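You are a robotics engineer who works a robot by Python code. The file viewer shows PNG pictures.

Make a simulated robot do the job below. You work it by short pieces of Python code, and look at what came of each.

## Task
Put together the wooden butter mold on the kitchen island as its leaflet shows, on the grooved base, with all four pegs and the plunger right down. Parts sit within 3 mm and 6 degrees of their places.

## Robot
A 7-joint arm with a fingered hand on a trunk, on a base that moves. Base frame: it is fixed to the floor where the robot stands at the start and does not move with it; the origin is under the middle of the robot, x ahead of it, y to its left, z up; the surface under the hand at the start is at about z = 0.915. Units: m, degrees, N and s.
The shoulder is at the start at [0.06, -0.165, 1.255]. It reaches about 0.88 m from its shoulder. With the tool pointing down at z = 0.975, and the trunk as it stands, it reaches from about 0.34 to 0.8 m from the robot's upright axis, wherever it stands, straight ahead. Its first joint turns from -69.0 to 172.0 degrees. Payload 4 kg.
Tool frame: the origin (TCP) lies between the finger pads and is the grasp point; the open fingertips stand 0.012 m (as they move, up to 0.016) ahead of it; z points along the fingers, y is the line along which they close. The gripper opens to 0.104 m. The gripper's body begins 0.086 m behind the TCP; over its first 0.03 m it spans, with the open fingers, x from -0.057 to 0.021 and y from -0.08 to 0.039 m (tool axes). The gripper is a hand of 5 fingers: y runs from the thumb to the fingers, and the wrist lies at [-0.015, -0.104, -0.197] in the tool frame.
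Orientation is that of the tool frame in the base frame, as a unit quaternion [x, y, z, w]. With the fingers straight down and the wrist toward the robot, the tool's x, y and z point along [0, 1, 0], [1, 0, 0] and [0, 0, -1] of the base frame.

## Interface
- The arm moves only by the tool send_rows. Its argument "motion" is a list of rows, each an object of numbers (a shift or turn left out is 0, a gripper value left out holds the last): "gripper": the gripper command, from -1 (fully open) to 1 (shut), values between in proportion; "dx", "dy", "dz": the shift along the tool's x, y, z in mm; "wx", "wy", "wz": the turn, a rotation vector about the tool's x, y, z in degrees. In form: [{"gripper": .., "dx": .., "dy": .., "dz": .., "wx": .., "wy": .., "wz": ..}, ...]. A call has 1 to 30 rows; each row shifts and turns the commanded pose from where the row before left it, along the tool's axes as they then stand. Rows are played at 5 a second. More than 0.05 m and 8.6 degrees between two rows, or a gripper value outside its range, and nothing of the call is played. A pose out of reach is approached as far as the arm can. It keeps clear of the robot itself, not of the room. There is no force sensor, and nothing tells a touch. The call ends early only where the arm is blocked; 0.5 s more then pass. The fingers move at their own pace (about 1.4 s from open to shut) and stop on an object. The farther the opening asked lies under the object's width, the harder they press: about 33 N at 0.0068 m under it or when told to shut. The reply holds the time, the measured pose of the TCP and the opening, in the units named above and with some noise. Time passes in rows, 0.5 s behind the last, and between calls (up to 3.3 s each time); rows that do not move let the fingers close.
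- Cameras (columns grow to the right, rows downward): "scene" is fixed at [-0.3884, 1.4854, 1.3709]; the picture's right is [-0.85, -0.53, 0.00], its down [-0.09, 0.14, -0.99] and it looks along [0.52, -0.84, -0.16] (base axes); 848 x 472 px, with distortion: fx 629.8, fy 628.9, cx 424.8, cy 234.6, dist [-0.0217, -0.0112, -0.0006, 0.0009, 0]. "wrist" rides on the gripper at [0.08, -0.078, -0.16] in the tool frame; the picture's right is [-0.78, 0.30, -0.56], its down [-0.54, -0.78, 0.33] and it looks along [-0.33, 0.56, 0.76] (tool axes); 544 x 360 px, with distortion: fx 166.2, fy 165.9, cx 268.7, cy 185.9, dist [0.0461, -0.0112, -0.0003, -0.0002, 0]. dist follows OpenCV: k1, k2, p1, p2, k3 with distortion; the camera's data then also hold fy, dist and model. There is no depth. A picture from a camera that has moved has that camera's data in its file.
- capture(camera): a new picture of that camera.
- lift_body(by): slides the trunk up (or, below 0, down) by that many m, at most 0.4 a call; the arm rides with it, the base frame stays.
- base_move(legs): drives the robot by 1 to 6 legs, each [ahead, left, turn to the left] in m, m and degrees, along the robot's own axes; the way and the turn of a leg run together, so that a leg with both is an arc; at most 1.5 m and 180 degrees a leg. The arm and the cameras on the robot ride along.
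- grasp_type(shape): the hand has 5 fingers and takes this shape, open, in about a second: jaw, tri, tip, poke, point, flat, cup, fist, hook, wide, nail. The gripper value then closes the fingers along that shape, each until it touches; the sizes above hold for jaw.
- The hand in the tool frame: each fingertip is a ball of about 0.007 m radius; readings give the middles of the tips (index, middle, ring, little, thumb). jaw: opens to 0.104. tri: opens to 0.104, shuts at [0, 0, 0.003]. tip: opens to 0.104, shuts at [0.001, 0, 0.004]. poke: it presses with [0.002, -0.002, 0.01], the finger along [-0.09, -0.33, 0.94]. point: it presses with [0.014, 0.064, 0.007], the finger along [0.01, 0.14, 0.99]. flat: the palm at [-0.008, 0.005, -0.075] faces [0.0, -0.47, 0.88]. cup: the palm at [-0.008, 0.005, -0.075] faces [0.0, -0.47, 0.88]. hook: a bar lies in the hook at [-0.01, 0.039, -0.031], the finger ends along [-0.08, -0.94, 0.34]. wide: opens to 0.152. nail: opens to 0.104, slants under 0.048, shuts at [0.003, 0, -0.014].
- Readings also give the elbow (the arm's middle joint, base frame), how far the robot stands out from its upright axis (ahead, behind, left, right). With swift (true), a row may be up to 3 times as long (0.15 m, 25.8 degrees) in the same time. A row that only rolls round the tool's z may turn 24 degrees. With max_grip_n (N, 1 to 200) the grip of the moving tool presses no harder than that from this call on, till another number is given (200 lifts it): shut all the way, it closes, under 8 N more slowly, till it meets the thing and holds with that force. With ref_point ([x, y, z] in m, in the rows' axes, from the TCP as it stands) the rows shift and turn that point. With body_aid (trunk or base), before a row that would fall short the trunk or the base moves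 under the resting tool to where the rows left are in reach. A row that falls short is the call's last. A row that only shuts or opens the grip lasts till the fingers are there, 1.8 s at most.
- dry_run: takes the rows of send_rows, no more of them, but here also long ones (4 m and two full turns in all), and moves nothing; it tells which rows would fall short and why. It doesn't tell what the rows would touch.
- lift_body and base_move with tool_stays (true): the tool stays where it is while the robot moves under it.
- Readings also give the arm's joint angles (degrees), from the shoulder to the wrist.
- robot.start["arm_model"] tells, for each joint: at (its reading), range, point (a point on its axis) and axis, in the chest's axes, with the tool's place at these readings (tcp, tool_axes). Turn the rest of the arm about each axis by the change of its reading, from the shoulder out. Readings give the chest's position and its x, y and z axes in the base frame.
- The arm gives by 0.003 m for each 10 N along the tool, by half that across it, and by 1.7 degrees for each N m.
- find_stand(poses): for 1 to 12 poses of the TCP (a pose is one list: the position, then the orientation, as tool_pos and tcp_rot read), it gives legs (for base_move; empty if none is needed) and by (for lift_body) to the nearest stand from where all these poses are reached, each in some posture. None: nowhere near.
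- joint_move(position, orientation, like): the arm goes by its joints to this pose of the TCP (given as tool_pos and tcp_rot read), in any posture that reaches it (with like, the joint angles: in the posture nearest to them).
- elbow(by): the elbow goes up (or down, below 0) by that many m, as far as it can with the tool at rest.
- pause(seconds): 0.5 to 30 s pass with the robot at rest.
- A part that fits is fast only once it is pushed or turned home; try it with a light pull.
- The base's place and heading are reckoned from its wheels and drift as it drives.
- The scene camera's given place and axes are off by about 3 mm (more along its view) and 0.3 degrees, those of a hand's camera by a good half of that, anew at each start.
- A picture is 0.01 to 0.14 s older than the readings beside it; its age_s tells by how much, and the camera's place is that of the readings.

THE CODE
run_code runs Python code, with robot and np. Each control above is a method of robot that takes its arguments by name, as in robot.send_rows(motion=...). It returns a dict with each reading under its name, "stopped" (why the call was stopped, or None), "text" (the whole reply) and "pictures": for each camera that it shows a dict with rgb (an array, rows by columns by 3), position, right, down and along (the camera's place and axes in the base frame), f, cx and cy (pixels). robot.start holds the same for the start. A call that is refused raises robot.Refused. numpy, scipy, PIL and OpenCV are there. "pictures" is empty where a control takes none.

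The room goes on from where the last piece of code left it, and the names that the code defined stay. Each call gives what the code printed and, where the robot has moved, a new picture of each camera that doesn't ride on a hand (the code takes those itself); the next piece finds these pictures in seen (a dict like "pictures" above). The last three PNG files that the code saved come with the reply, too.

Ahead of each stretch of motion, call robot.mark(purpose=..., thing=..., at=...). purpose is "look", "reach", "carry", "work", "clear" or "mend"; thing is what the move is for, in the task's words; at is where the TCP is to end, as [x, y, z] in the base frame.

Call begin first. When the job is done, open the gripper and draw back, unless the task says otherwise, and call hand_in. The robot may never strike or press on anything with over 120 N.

Request:
begin()

```text
The code runs in /workdir/runs/start0.
time_s: 0.0
tool_pos: [0.3285, -0.4056, 1.1737]
tcp_rot: [0.707, 0.707, 0.001, -0.001]
gripper_width: 0.1038
shape: jaw
fingertips: [[0.0064, 0.058, 0.003], [-0.0115, 0.0584, 0.0051], [-0.0278, 0.0591, 0.0005], [-0.0426, 0.0569, -0.0183], [-0.0007, -0.0589, 0.0025]]
joint angles: [48.4, 132.5, -45.8, 128.8, 113.2, -44.7, 6.9]
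elbow: [-0.0938, -0.4251, 1.4119]
trunk travel left (down, up): [-0.75, 0.16]
robot x, y, heading: [0.0013, -0.0025, 0.0]
stands out: [0.404, 0.24, 0.24, 0.506]
chest position: [0.0006, -0.0047, 1.2545]
chest axes: [[1.0, 0.0, -0.0001], [0.0, 1.0, 0.0037], [0.0001, -0.0037, 1.0]]
at 0 s; pictures: scene
```

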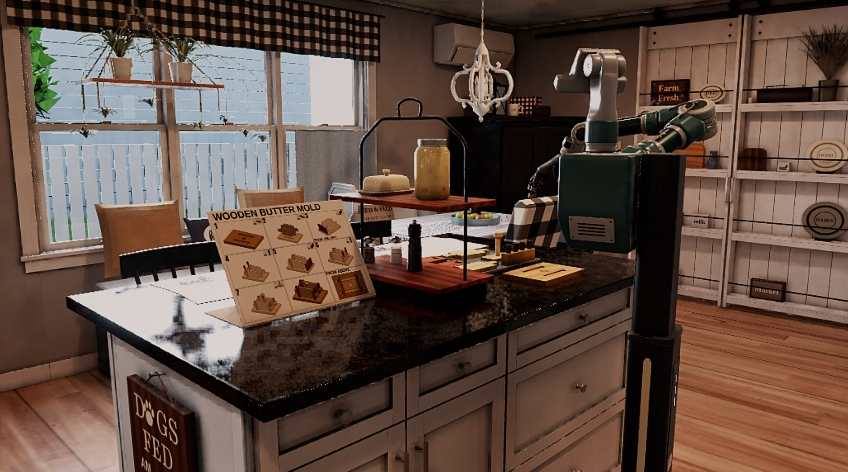

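```python
from PIL import Image
import cv2
print(robot.start.keys())
print(robot.start['arm_model'])
p=robot.capture(camera='scene')
print(p.keys())
sc=p['pictures']['scene']
print({k:v for k,v in sc.items() if k!='rgb'})
im=Image.fromarray(sc['rgb'])
im.crop((195,190,395,335)).resize((1400,1015),Image.LANCZOS).save('leaf.png')
im.crop((420,215,620,305)).resize((1600,720),Image.LANCZOS).save('parts.png')
w=robot.capture(camera='wrist')['pictures']['wrist']
print({k:v for k,v in w.items() if k!='rgb'})
Image.fromarray(w['rgb']).resize((1632,1080),Image.LANCZOS).save('w.png')
```

```text
dict_keys(['stopped', 'text', 'time_s', 'tool_pos', 'tcp_rot', 'gripper_width', 'shape', 'fingertips', 'joint angles', 'elbow', 'trunk travel left (down, up)', 'robot x, y, heading', 'stands out', 'chest position', 'chest axes', 'pictures', 'arm_model'])
{'at': [48.44, 132.47, -45.77, 128.8, 113.16, -44.73, 6.9], 'range': [[-66.0, 170.0], [-23.0, 147.0], [-147.0, 147.0], [2.0, 144.0], [-164.0, 164.0], [-115.0, 115.0], [-172.0, 172.0]], 'point': [[0.0599, -0.0903, 0.0002], [0.0599, -0.1603, 0.0005], [0.0084, -0.2354, 0.0465], [-0.0947, -0.4202, 0.1572], [0.0091, -0.4291, 0.1513], [0.2235, -0.4107, 0.1192], [0.2566, -0.4109, 0.0753]], 'axis': [[0.0, -1.0, 0.0037], [-0.6633, -0.0028, -0.7484], [-0.5053, -0.7359, 0.4506], [0.0903, 0.4742, 0.8758], [0.9855, 0.0845, -0.1474], [0.0968, -0.9922, 0.0782], [0.6018, -0.0043, -0.7987]], 'slides': [False, False, False, False, False, False, False], 'tcp': [0.3279, -0.3968, -0.0781], 'tool_axes': [[-0.0008, 1.0, -0.006], [1.0, 0.0008, -0.0001], [0.0, -0.006, -1.0]]}
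dict_keys(['stopped', 'text', 'taken', 'pictures'])
{'position': array([-0.3884,  1.4854,  1.3709]), 'right': array([-0.8493, -0.5279,  0.    ]), 'down': array([-0.0853,  0.1373, -0.9868]), 'along': array([ 0.521 , -0.8381, -0.1616]), 'f': 629.8, 'cx': 424.8, 'cy': 234.6, 'fy': 628.9, 'dist': array([-0.0217, -0.0112, -0.0006,  0.0009,  0.    ]), 'model': 'radial', 'age_s': 0.044}
{'position': array([ 0.2506, -0.3245,  1.3336]), 'right': array([ 0.2987, -0.7756,  0.5562]), 'down': array([-0.7754, -0.5369, -0.3322]), 'along': array([ 0.5562, -0.3321, -0.7617]), 'f': 166.2, 'cx': 268.7, 'cy': 185.9, 'fy': 165.9, 'dist': array([ 0.0461, -0.0112, -0.0003, -0.0002,  0.    ]), 'model': 'radial', 'age_s': 0.026}
at 0 s; pictures: leaf.png, parts.png, w.png
```

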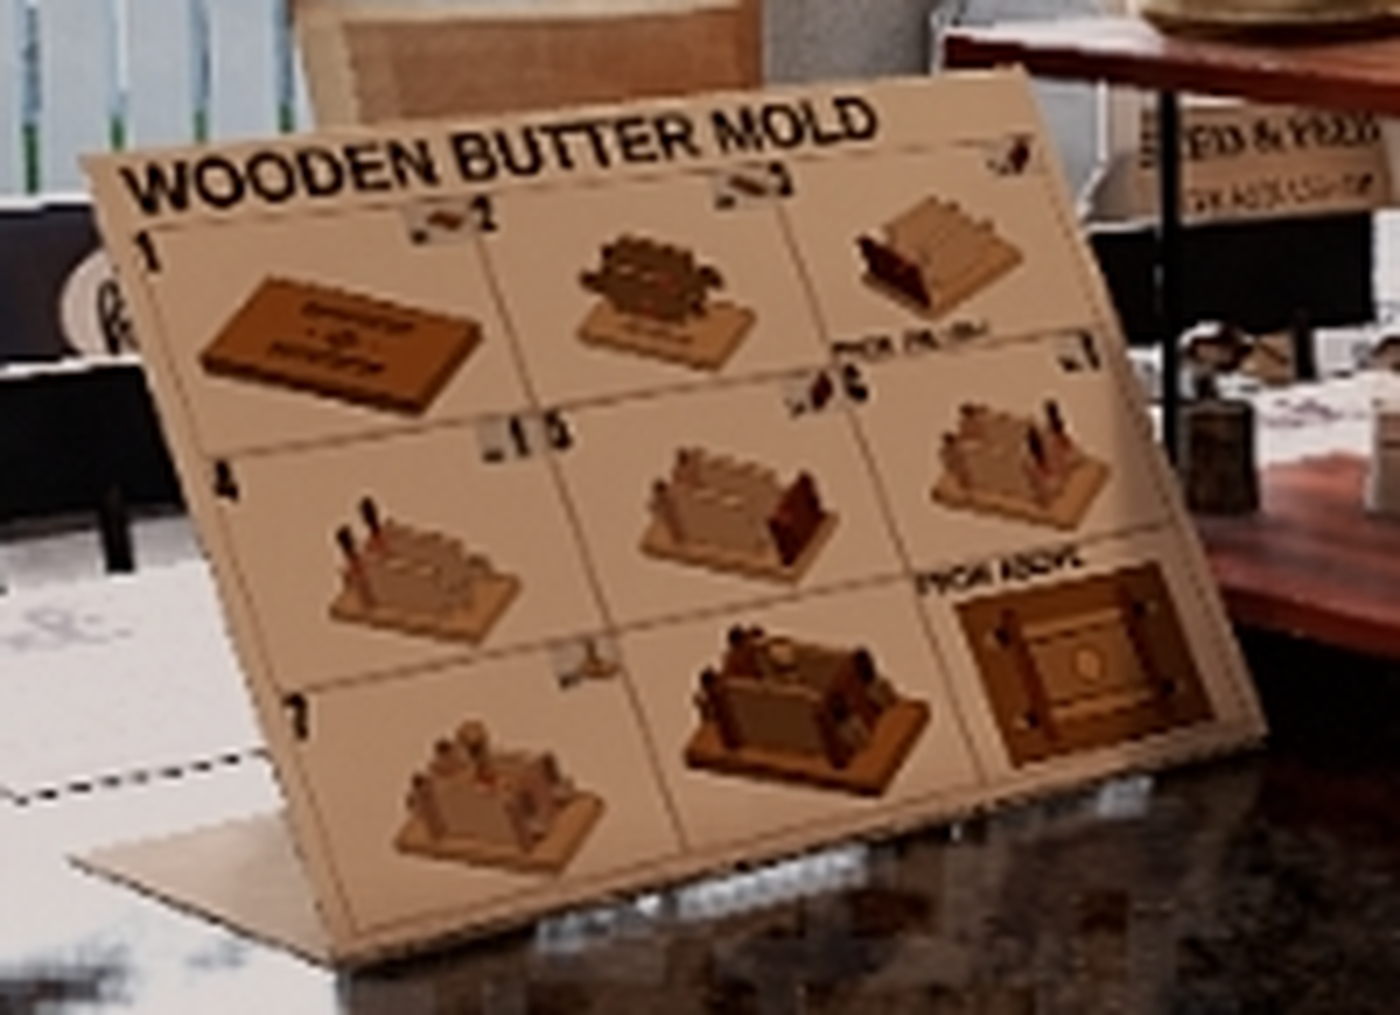

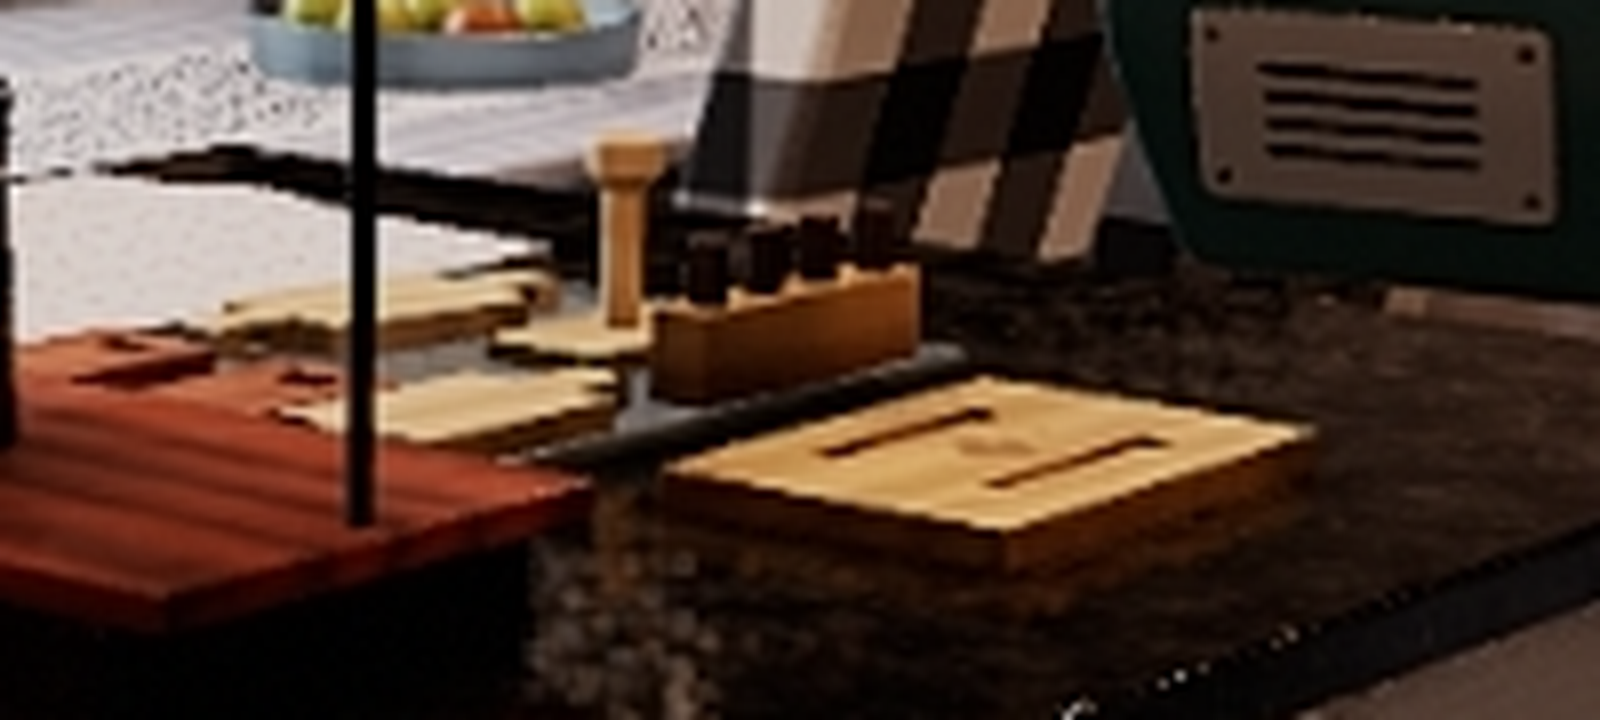

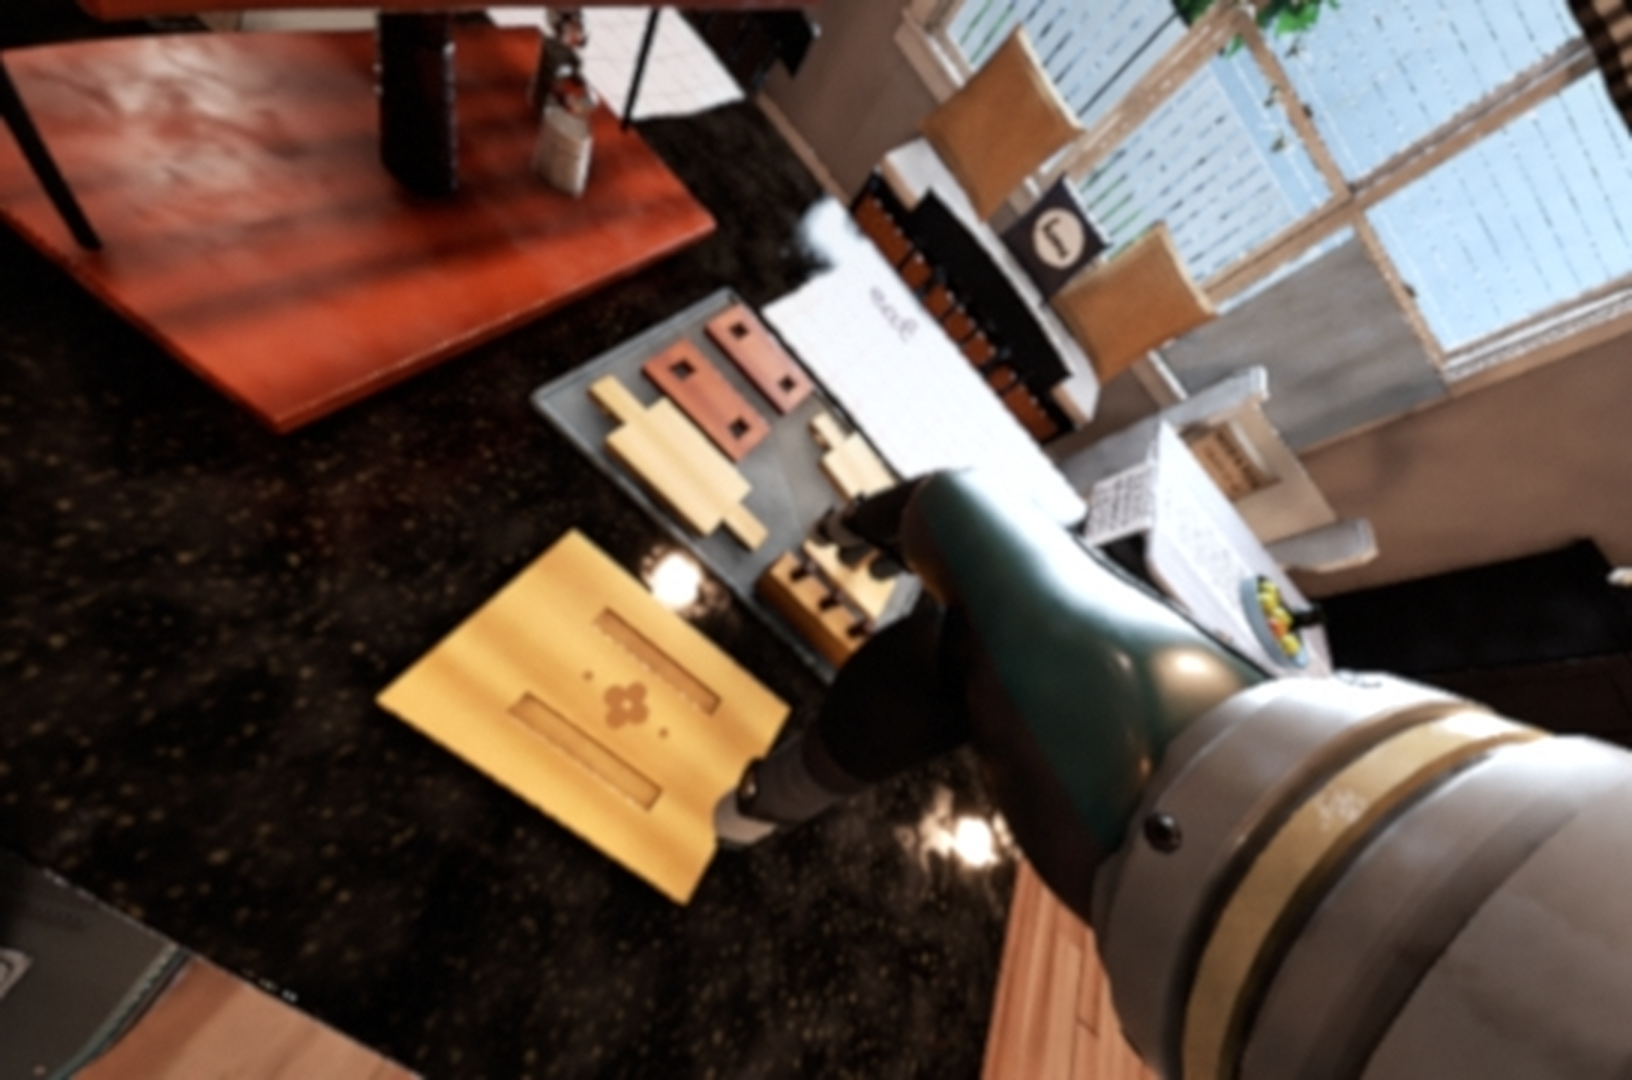

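```python
def avg(cam,n=8):
    ps=[robot.capture(camera=cam)['pictures'][cam] for i in range(n)]
    d=dict(ps[0]); d['rgb']=np.mean([p['rgb'].astype(np.float32) for p in ps],0)
    for k in ['position','right','down','along']:
        d[k]=np.mean([p[k] for p in ps],0)
    d['std']=np.std([p['rgb'].astype(np.float32) for p in ps],0).mean()
    return d
S0=avg('scene',16); W0=avg('wrist',12)
print(S0['std'],W0['std'])
def u8(a): return np.clip(a,0,255).astype(np.uint8)
src=np.float32([[206.5,212.5],[341.5,199.5],[376,295.5],[242.5,328.5]])
H=cv2.getPerspectiveTransform(src,np.float32([[0,0],[1600,0],[1600,1200],[0,1200]]))
L=cv2.warpPerspective(S0['rgb'],H,(1600,1200),flags=cv2.INTER_LANCZOS4)
L=255*(np.clip(L,0,255)/200)**0.75
Image.fromarray(u8(L)).save('leaf.png')
```

```text
0.7168879 2.2037532
at 0 s; pictures: leaf.png
```

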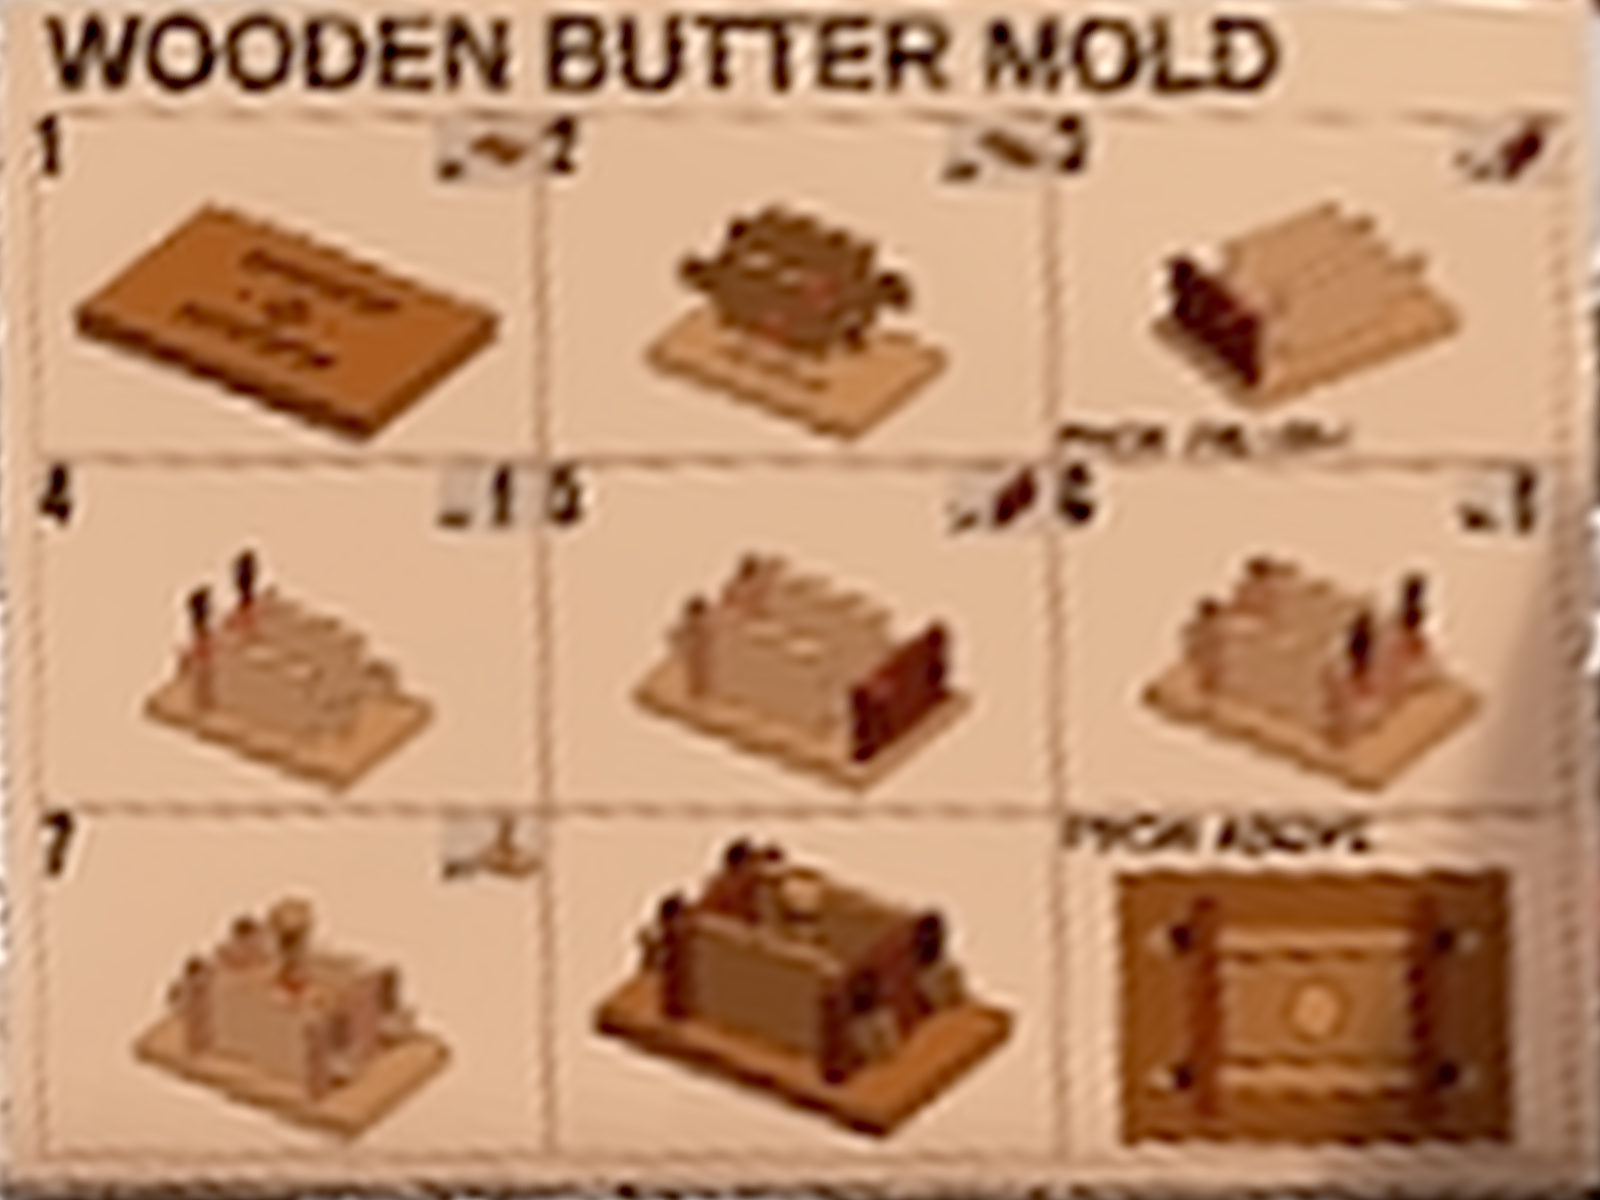

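```python
from scipy.spatial.transform import Rotation as Rot
from PIL import ImageDraw
def Kd(c): return np.array([[c['f'],0,c['cx']],[0,c['fy'],c['cy']],[0,0,1]]),np.array(c['dist'])
def Rc(c):
    M=np.array([c['right'],c['down'],c['along']]); u,s,vt=np.linalg.svd(M); return u@vt
def proj(c,P):
    P=np.asarray(P,float); sh=P.shape[:-1]
    q=(P.reshape(-1,3)-c['position'])@Rc(c).T
    x=q[:,0]/q[:,2]; y=q[:,1]/q[:,2]
    k1,k2,p1,p2,k3=c['dist']; r2=x*x+y*y
    r2=np.minimum(r2,4.5)
    g=1+k1*r2+k2*r2*r2+k3*r2**3
    xd=x*g+2*p1*x*y+p2*(r2+2*x*x); yd=y*g+p1*(r2+2*y*y)+2*p2*x*y
    uv=np.stack([c['f']*xd+c['cx'],c['fy']*yd+c['cy']],-1)
    uv[q[:,2]<=0]=-1e4
    return uv.reshape(*sh,2)
def ray(c,uv):
    K,d=Kd(c)
    p=cv2.undistortPointsIter(np.float64(uv).reshape(-1,1,2),K,d,None,None,(cv2.TERM_CRITERIA_COUNT|cv2.TERM_CRITERIA_EPS,100,1e-9)).reshape(-1,2)
    v=np.c_[p,np.ones(len(p))]@Rc(c)
    v/=np.linalg.norm(v,axis=1)[:,None]
    return v if np.ndim(uv)>1 else v[0]
def onz(c,uv,z):
    v=ray(c,uv); t=(z-c['position'][2])/v[...,2]
    return c['position']+v*np.asarray(t)[...,None]
def tri(obs):
    A=np.zeros((3,3)); b=np.zeros(3)
    for c,uv in obs:
        v=ray(c,uv); M=np.eye(3)-np.outer(v,v); A+=M; b+=M@c['position']
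    X=np.linalg.solve(A,b)
    return X,[np.round(proj(c,X)-uv,2) for c,uv in obs]
def ortho(c,z,x0,x1,y0,y1,res=0.0004,fn=None,grid=0.02,gam=1.0):
    # picture: up=+x, right=-y
    xs=np.arange(x1,x0,-res); ys=np.arange(y1,y0,-res)
    X,Y=np.meshgrid(xs,ys,indexing='ij')
    uv=proj(c,np.stack([X,Y,np.full_like(X,z)],-1)).astype(np.float32)
    o=cv2.remap(c['rgb'].astype(np.float32),uv[...,0],uv[...,1],cv2.INTER_CUBIC)
    o=255*(np.clip(o,0,255)/255)**gam
    im=Image.fromarray(u8(o)); d=ImageDraw.Draw(im)
    if grid:
        for x in np.arange(np.ceil(x0/grid)*grid,x1,grid):
            r=(x1-x)/res; d.text((2,r-5),'%.3f'%x,fill=(0,255,255))
            for y in np.arange(np.ceil(y0/grid)*grid,y1,grid):
                cc=(y1-y)/res; d.line([cc-3,r,cc+3,r],fill=(0,255,255)); d.line([cc,r-3,cc,r+3],fill=(0,255,255))
        for y in np.arange(np.ceil(y0/grid)*grid,y1,grid):
            d.text(((y1-y)/res-15,2),'%.3f'%y,fill=(0,255,255))
    if fn: im.save(fn)
    return im
def crop(c,u0,v0,u1,v1,s,fn=None,gam=1.0,tick=10,lines=None,pts=None):
    U,V=np.meshgrid(u0+np.arange(int((u1-u0)*s))/s,v0+np.arange(int((v1-v0)*s))/s)
    o=cv2.remap(c['rgb'].astype(np.float32),U.astype(np.float32),V.astype(np.float32),cv2.INTER_CUBIC)
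    o=255*(np.clip(o,0,255)/255)**gam
    im=Image.fromarray(u8(o)); d=ImageDraw.Draw(im)
    if tick:
        for u in range(int(np.ceil(u0/tick))*tick,int(u1),tick):
            d.line([(u-u0)*s,0,(u-u0)*s,8],fill=(0,255,255)); d.text(((u-u0)*s+2,8),str(u),fill=(0,255,255))
        for v in range(int(np.ceil(v0/tick))*tick,int(v1),tick):
            d.line([0,(v-v0)*s,8,(v-v0)*s],fill=(0,255,255)); d.text((10,(v-v0)*s-4),str(v),fill=(0,255,255))
    if lines is not None:
        for ln in lines:
            a,b=np.array(ln[0]),np.array(ln[1]); col=ln[2] if len(ln)>2 else (0,255,0)
            q=proj(c,a+np.linspace(0,1,8)[:,None]*(b-a))
            d.line([tuple((k-[u0,v0])*s) for k in q],fill=col)
    if pts is not None:
        for P in pts:
            k=(proj(c,P)-[u0,v0])*s; d.ellipse([k[0]-3,k[1]-3,k[0]+3,k[1]+3],outline=(0,255,0))
    if fn: im.save(fn)
    return im
ortho(W0,0.93,0.15,0.80,-0.65,-0.05,res=0.0005,fn='o.png',grid=0.05)
crop(W0,170,85,320,235,9,'c.png')
crop(S0,440,225,600,295,10,'s.png',gam=0.7)
```

```text
at 0 s; pictures: o.png, c.png, s.png
```

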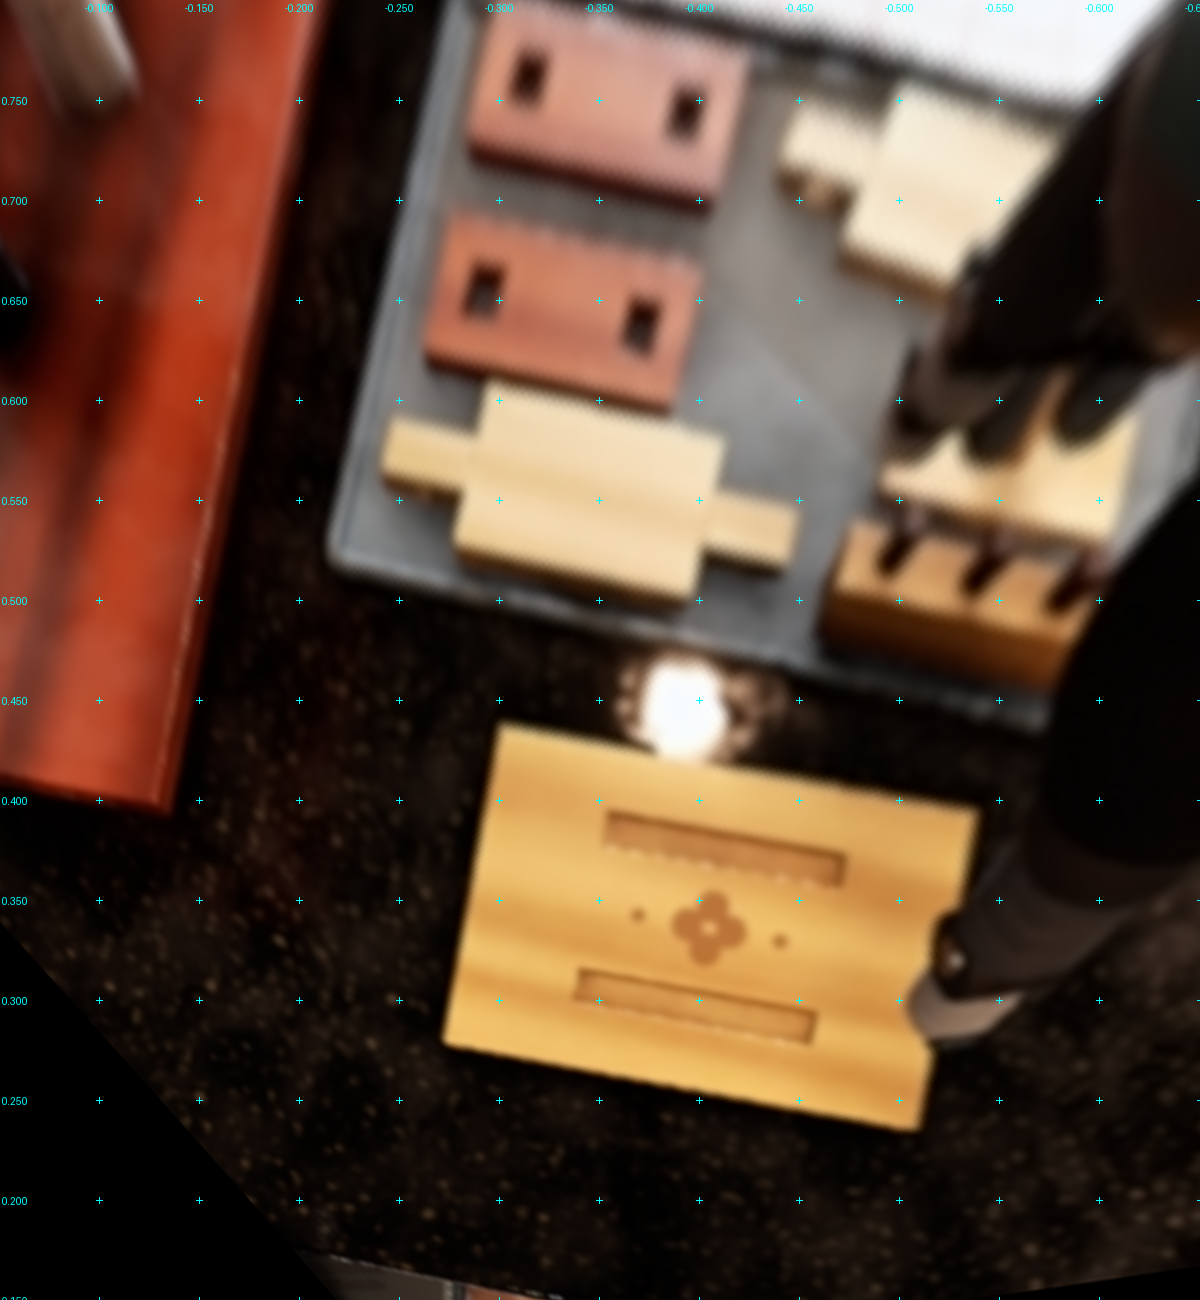

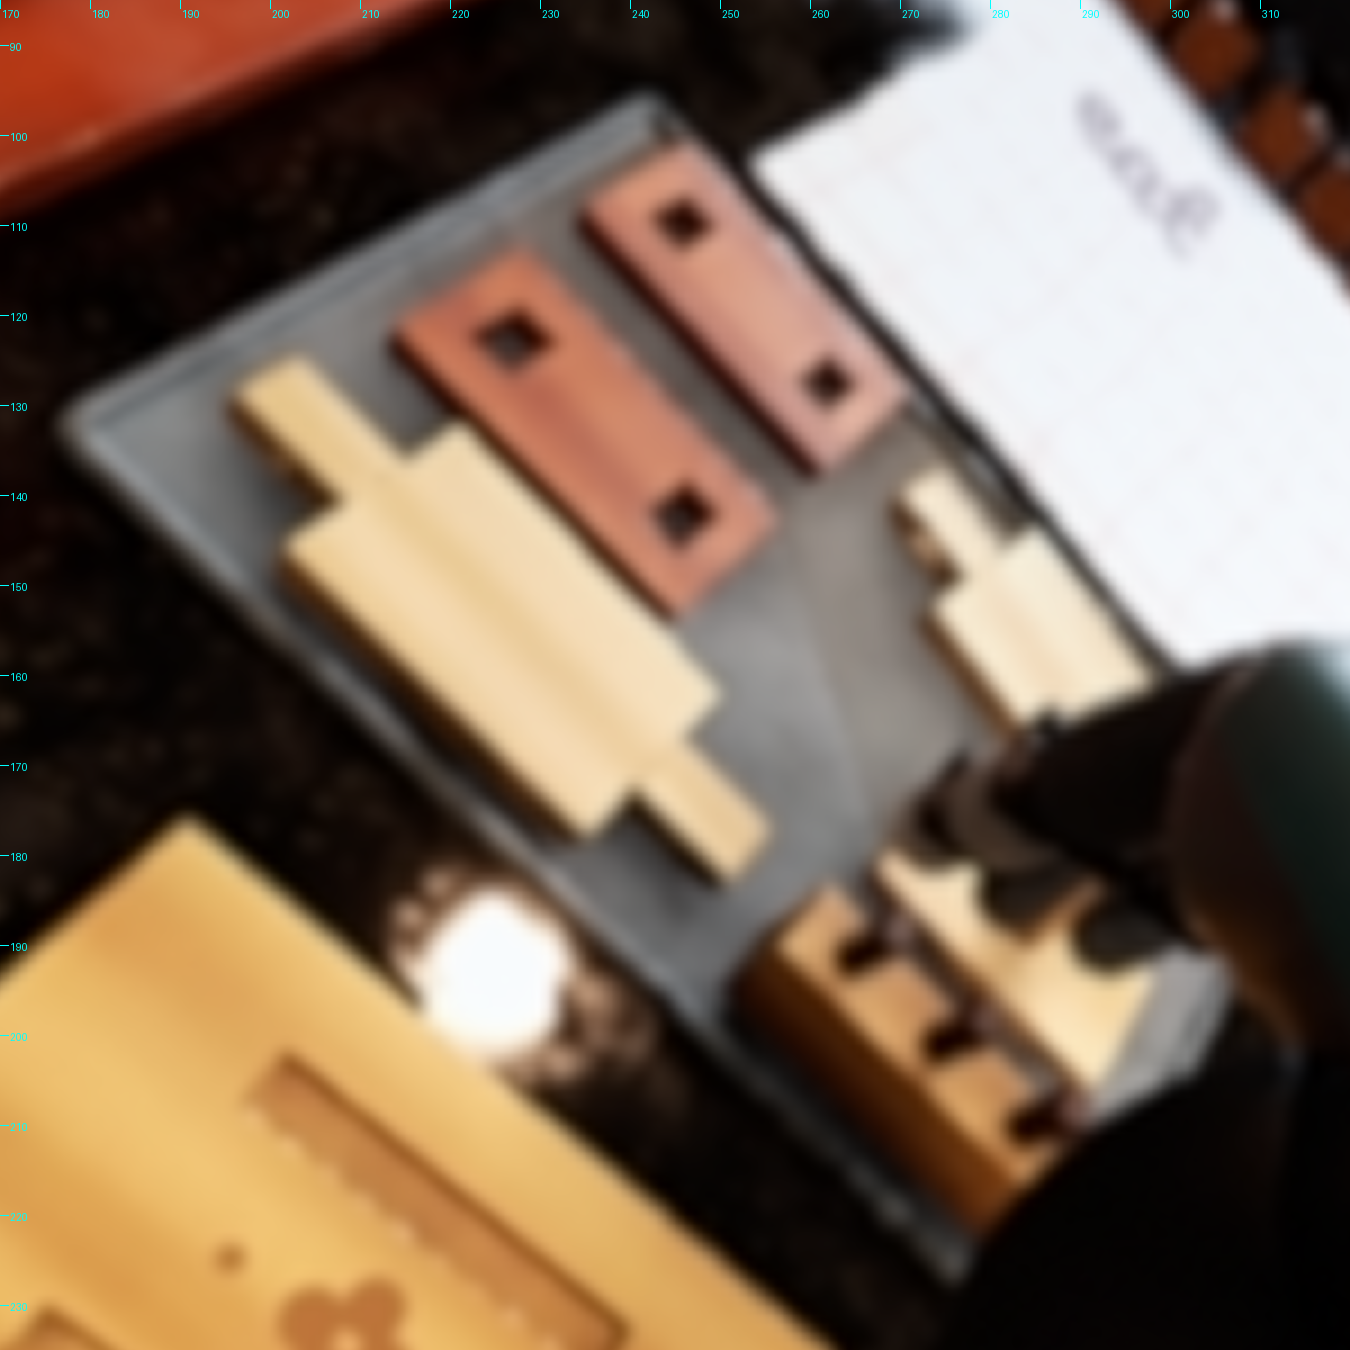

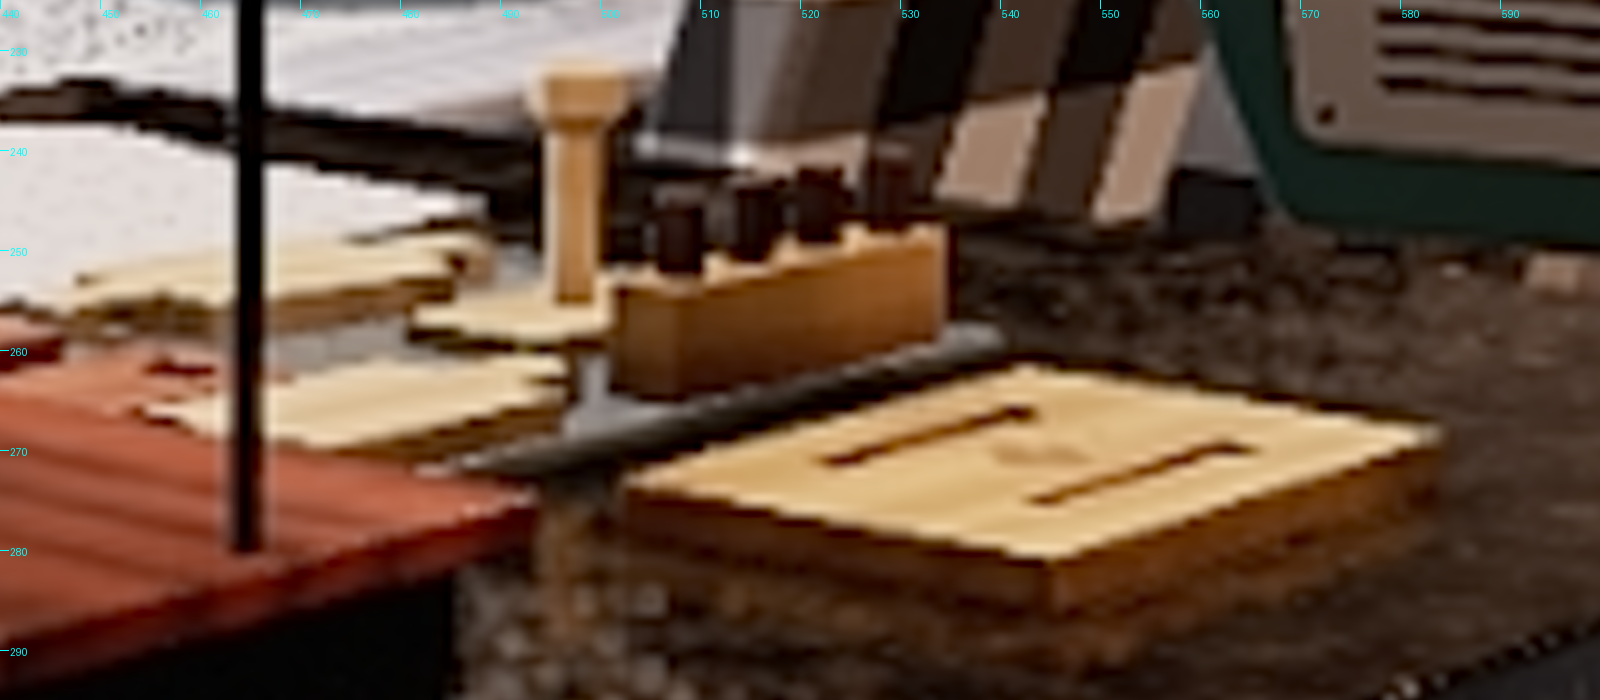

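```python
crop(W0,115,165,275,310,9,'c.png')
# base corners: scene / wrist
for nm,s,w in [('far-left',(501.5,273.5),(190.8,175.5)),('near-left',(545,281),(125.5,232.5)),('near-right',(584.5,268.3),(228.5,301.5)),('far-right',(542.5,261.3),(263.5,236.5))]:
    print(nm,tri([(S0,s),(W0,w)]))
print(tri([(S0,(496.5,262)),(W0,(255.5,177))]))
for z in [0.9,0.915,0.93]:
    print(z,onz(S0,(545,286.5),z),onz(S0,(545,281),z))
```

```text
far-left (array([ 0.43758889, -0.30038566,  0.92686786]), [array([-0.69, -0.35]), array([-0.3 ,  0.96])])
near-left (array([ 0.27922107, -0.27213592,  0.92714897]), [array([-0.18, -0.03]), array([-0.11,  0.3 ])])
near-right (array([ 0.23450563, -0.51163205,  0.9266192 ]), [array([-0.04,  0.01]), array([-0.  ,  0.07])])
far-right (array([ 0.39338588, -0.54199641,  0.92766042]), [array([-0.25, -0.05]), array([-0.04,  0.32])])
(array([ 0.53225051, -0.44886397,  0.93153923]), [array([-2.32, -1.49]), array([-1.  ,  2.95])])
0.9 [ 0.2928379  -0.31100978  0.9       ] [ 0.31944892 -0.37960374  0.9       ]
0.915 [ 0.27113782 -0.25378712  0.915     ] [ 0.29690118 -0.3201961   0.915     ]
0.93 [ 0.24943774 -0.19656447  0.93      ] [ 0.27435343 -0.26078847  0.93      ]
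at 0 s; pictures: c.png
```

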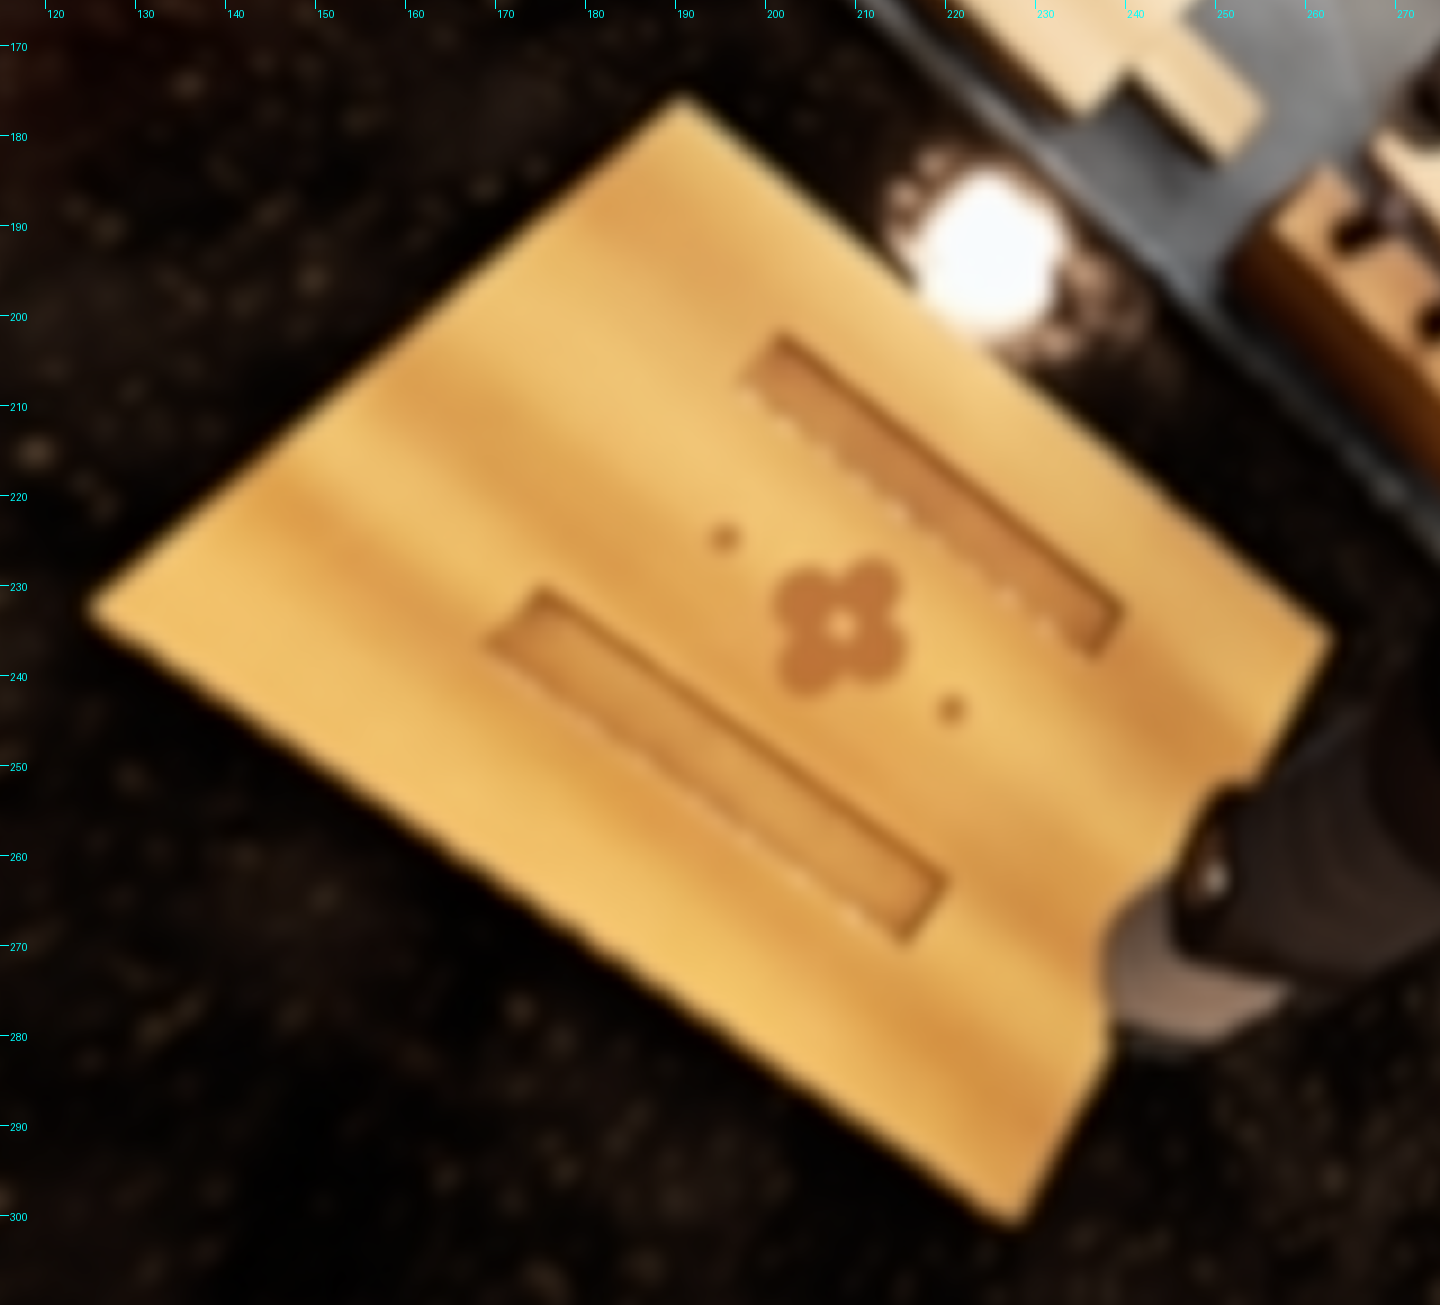

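```python
from scipy.optimize import least_squares
AM=robot.start['arm_model']
q0=np.array(AM['at']); RNG=np.array(AM['range']); JP=np.array(AM['point']); JA=np.array(AM['axis']); JA/=np.linalg.norm(JA,axis=1)[:,None]
def orthn(M):
    u,s,vt=np.linalg.svd(M); return u@vt
T0R=orthn(np.array(AM['tool_axes']).T); T0p=np.array(AM['tcp'])
CH=np.array(robot.start['chest position'])
def fk(q,ch=None):
    ch=CH if ch is None else ch
    R=np.eye(3); t=np.zeros(3); pts=[]
    for i in range(7):
        pts.append(R@JP[i]+t+ch)
        Ri=Rot.from_rotvec(JA[i]*np.radians(q[i]-q0[i])).as_matrix()
        t=R@(JP[i]-Ri@JP[i])+t; R=R@Ri
    return R@T0p+t+ch,R@T0R,np.array(pts)
def ik(p,R,qi,ch=None,w=2e-5):
    def f(q):
        a,B,_=fk(q,ch)
        return np.r_[a-p,0.2*Rot.from_matrix(B@R.T).as_rotvec(),w*(q-qi)]
    r=least_squares(f,np.clip(qi,RNG[:,0]+3.1,RNG[:,1]-3.1),bounds=(RNG[:,0]+3,RNG[:,1]-3))
    return r.x,np.linalg.norm(r.fun[:6])
def Rz(d): return Rot.from_euler('z',d,degrees=True).as_matrix()
def Ry(d): return Rot.from_euler('y',d,degrees=True).as_matrix()
def Rx(d): return Rot.from_euler('x',d,degrees=True).as_matrix()
RD=np.array([[0,1,0],[1,0,0],[0,0,-1.]]).T
def TR(yaw,a=0,b=0):
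    # yaw: heading of tool y; a>0: +x side (index, camera) goes down; b: about tool x
    return Rz(yaw)@RD@Ry(-a)@Rx(b)
print(TR(80,45).round(2))
for nm,p,R in [('s1',(0.525,-0.352,0.925),TR(79,45)),('s2',(0.675,-0.545,0.925),TR(79,45)),('e2',(0.72,-0.355,0.925),TR(79,45)),
   ('g1',(0.297,-0.399,0.99),TR(80,-45)),('g1',(0.297,-0.399,0.99),TR(80,0)),('g2',(0.375,-0.413,0.99),TR(80,-45)),
   ('L',(0.35,-0.33,0.99),TR(-10,-45)),('L',(0.35,-0.33,0.99),TR(-10,0)),('L2',(0.35,-0.33,0.99),TR(170,-45)),('R',(0.32,-0.48,0.99),TR(-10,-45)),('R',(0.32,-0.48,0.99),TR(-10,-80))]:
    q,e=ik(np.array(p),R,q0); print(nm,q.round(0),round(e,4),fk(q)[2][3].round(2),fk(q)[2][5].round(2))
```

```text
[[-0.7   0.17  0.7 ]
 [ 0.12  0.98 -0.12]
 [-0.71  0.   -0.71]]
s1 [   9.   80.  -33.  101.  122.  -22. -114.] 0.0001 [ 0.09 -0.5   1.19] [ 0.38 -0.43  1.08]
s2 [  65.   44.  -42.    7.  116.  -69. -153.] 0.0125 [ 0.3  -0.39  1.16] [ 0.52 -0.61  1.08]
e2 [  51.   47.  -48.   54.  109.  -45. -118.] 0.0001 [ 0.26 -0.41  1.12] [ 0.57 -0.43  1.08]
g1 [  40.   80.  -55.   80.  130. -108.  -65.] 0.0 [ 0.12 -0.5   1.2 ] [ 0.43 -0.53  1.12]
g1 [ 53. 107. -75. 109. 134. -65. -95.] 0.0 [-0.   -0.5   1.31] [ 0.29 -0.5   1.19]
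g2 [  73.   67.  -90.   57.  134. -112.  -72.] 0.0001 [ 0.21 -0.47  1.21] [ 0.5  -0.54  1.12]
L [  79.  114. -110.  121.  144.  -22.  -20.] 0.0 [-0.06 -0.48  1.27] [ 0.22 -0.46  1.12]
L [ 54. 106. -76. 141.  44. -48.  67.] 0.0034 [ 0.   -0.5   1.31] [ 0.25 -0.33  1.19]
L2 [ 100.   48. -127.  103.  107. -112. -103.] 0.0 [ 0.3  -0.41  1.28] [ 0.48 -0.2   1.12]
R [  84.  115. -111.   93.  158.  -48.  -38.] 0.0 [-0.07 -0.48  1.26] [ 0.19 -0.61  1.12]
R [ 148.  130. -139.   71.  141.  -83.  -14.] 0.0 [-0.04 -0.43  1.07] [ 0.18 -0.66  1.01]
at 0 s; pictures: none, as the robot has not moved
```

```python
LOG=[]
def show(r):
    print({k:r[k] for k in ['stopped','time_s','tool_pos','tcp_rot','gripper_width','fingertips','joint angles','chest position'] if k in r})
ST={}
def upd(r):
    global ST
    ST=r; LOG.append({k:v for k,v in r.items() if k!='pictures'}); return r
robot.mark(purpose='reach',thing='first side of the butter mold',at=[0.525,-0.352,0.925])
r=upd(robot.grasp_type(shape='wide')); print(r['text'])
W1=avg('wrist',6)
crop(W1,0,0,544,360,3,'w.png',gam=0.6,tick=50)
print(W1['position'],W0['position'])
print(robot.capture(camera='wrist')['text'], robot.capture(camera='wrist')['taken'])
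```

```text
time_s: 0.9
tool_pos: [0.3288, -0.4056, 1.1733]
tcp_rot: [0.707, 0.708, 0.001, -0.001]
gripper_width: 0.1518
shape: wide
fingertips: [[0.0063, 0.0813, -0.0141], [-0.0111, 0.0815, -0.0119], [-0.0286, 0.0827, -0.0158], [-0.0447, 0.0746, -0.0343], [-0.0001, -0.0831, -0.0143]]
joint angles: [48.4, 132.4, -45.8, 128.8, 113.1, -44.7, 6.9]
elbow: [-0.0915, -0.4276, 1.4113]
trunk travel left (down, up): [-0.75, 0.16]
robot x, y, heading: [0.0013, -0.0025, 0.0]
stands out: [0.424, 0.24, 0.24, 0.506]
chest position: [0.0006, -0.0047, 1.2545]
chest axes: [[1.0, 0.0, -0.0001], [0.0, 1.0, 0.0037], [0.0001, -0.0037, 1.0]]
[ 0.2509 -0.3246  1.3333] [ 0.2506 -0.3245  1.3336]
taken
at 1 s; pictures: scene, w.png
```

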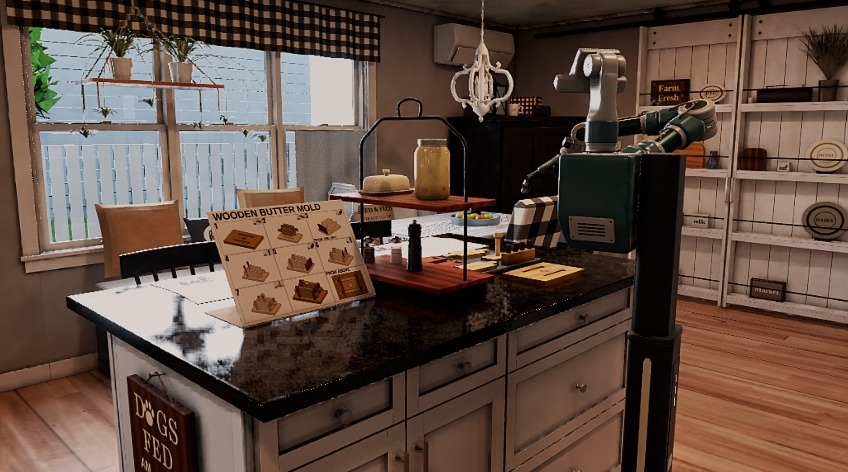

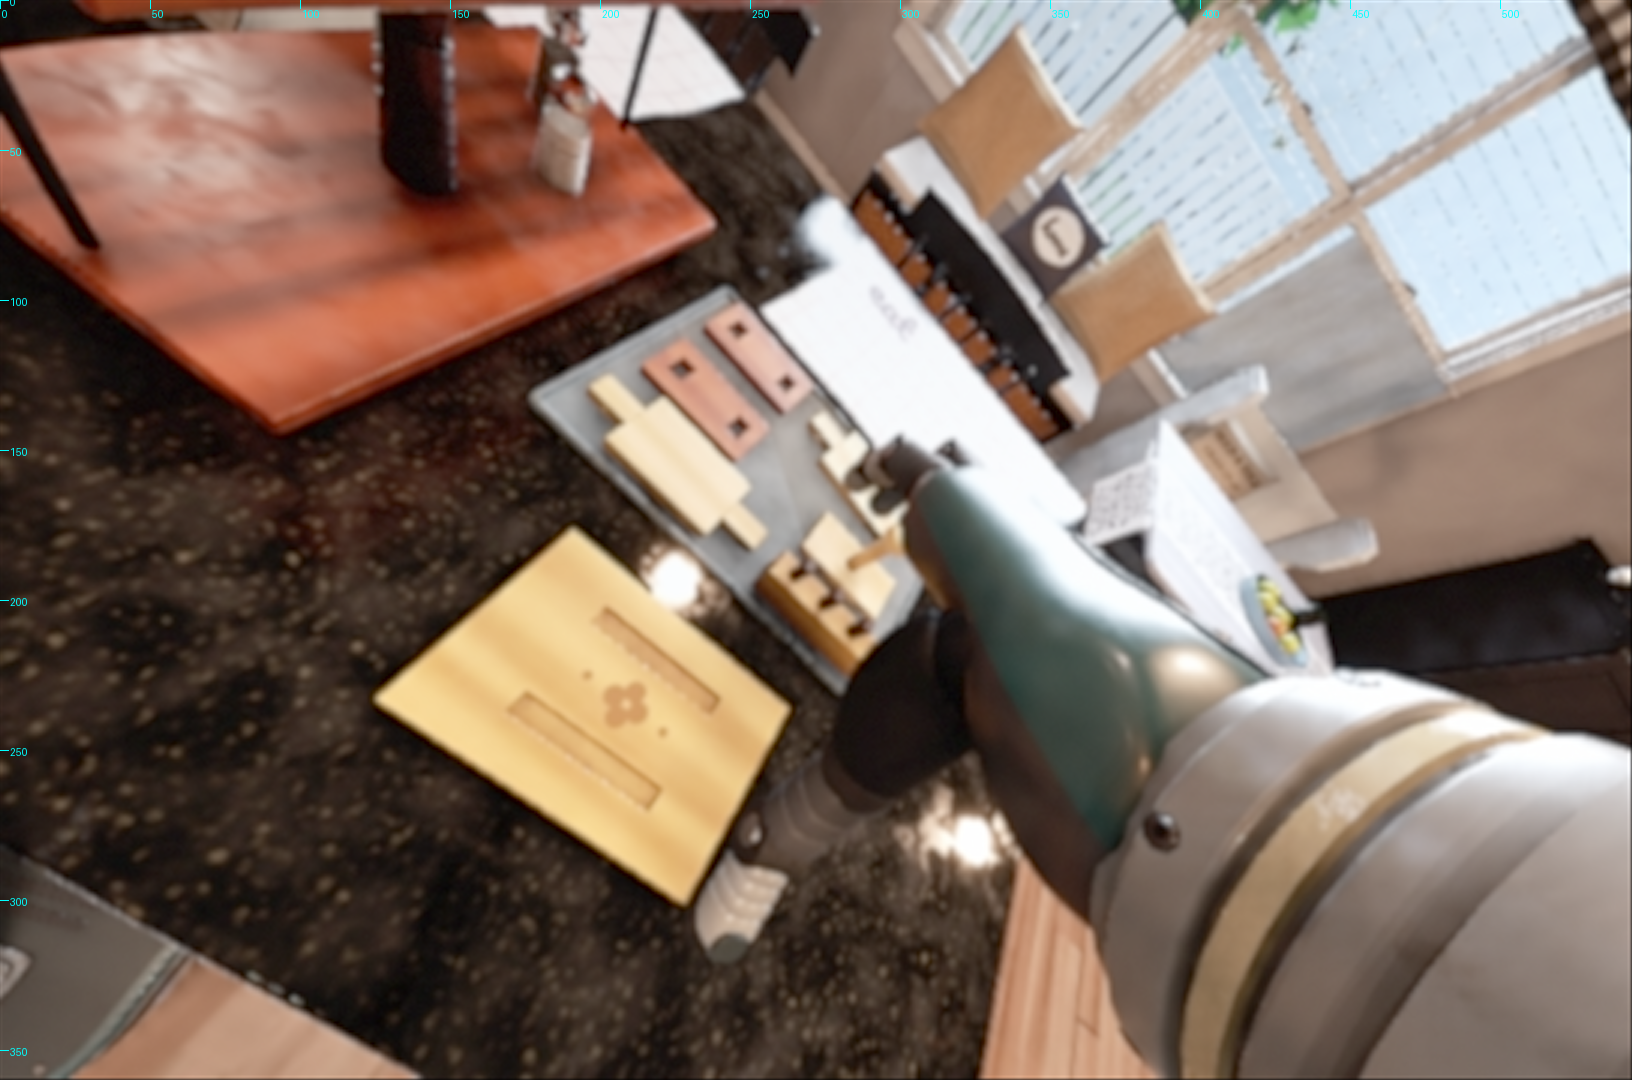

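```python
def pose(r=None):
    r=ST if r is None else r
    return np.array(r['tool_pos']),Rot.from_quat(r['tcp_rot']).as_matrix()
def tips(r=None):
    r=ST if r is None else r
    p,R=pose(r); return p+np.array(r['fingertips'])@R.T
crop(W1,200,130,340,330,6,'c.png',gam=0.6,pts=tips())
S1=avg('scene',4)
crop(S1,500,100,640,220,9,'s.png',gam=0.5,pts=tips())
crop(W0,200,130,340,330,6,'c0.png',gam=0.6,pts=tips(robot.start))
```

```text
at 1 s; pictures: c.png, s.png, c0.png
```

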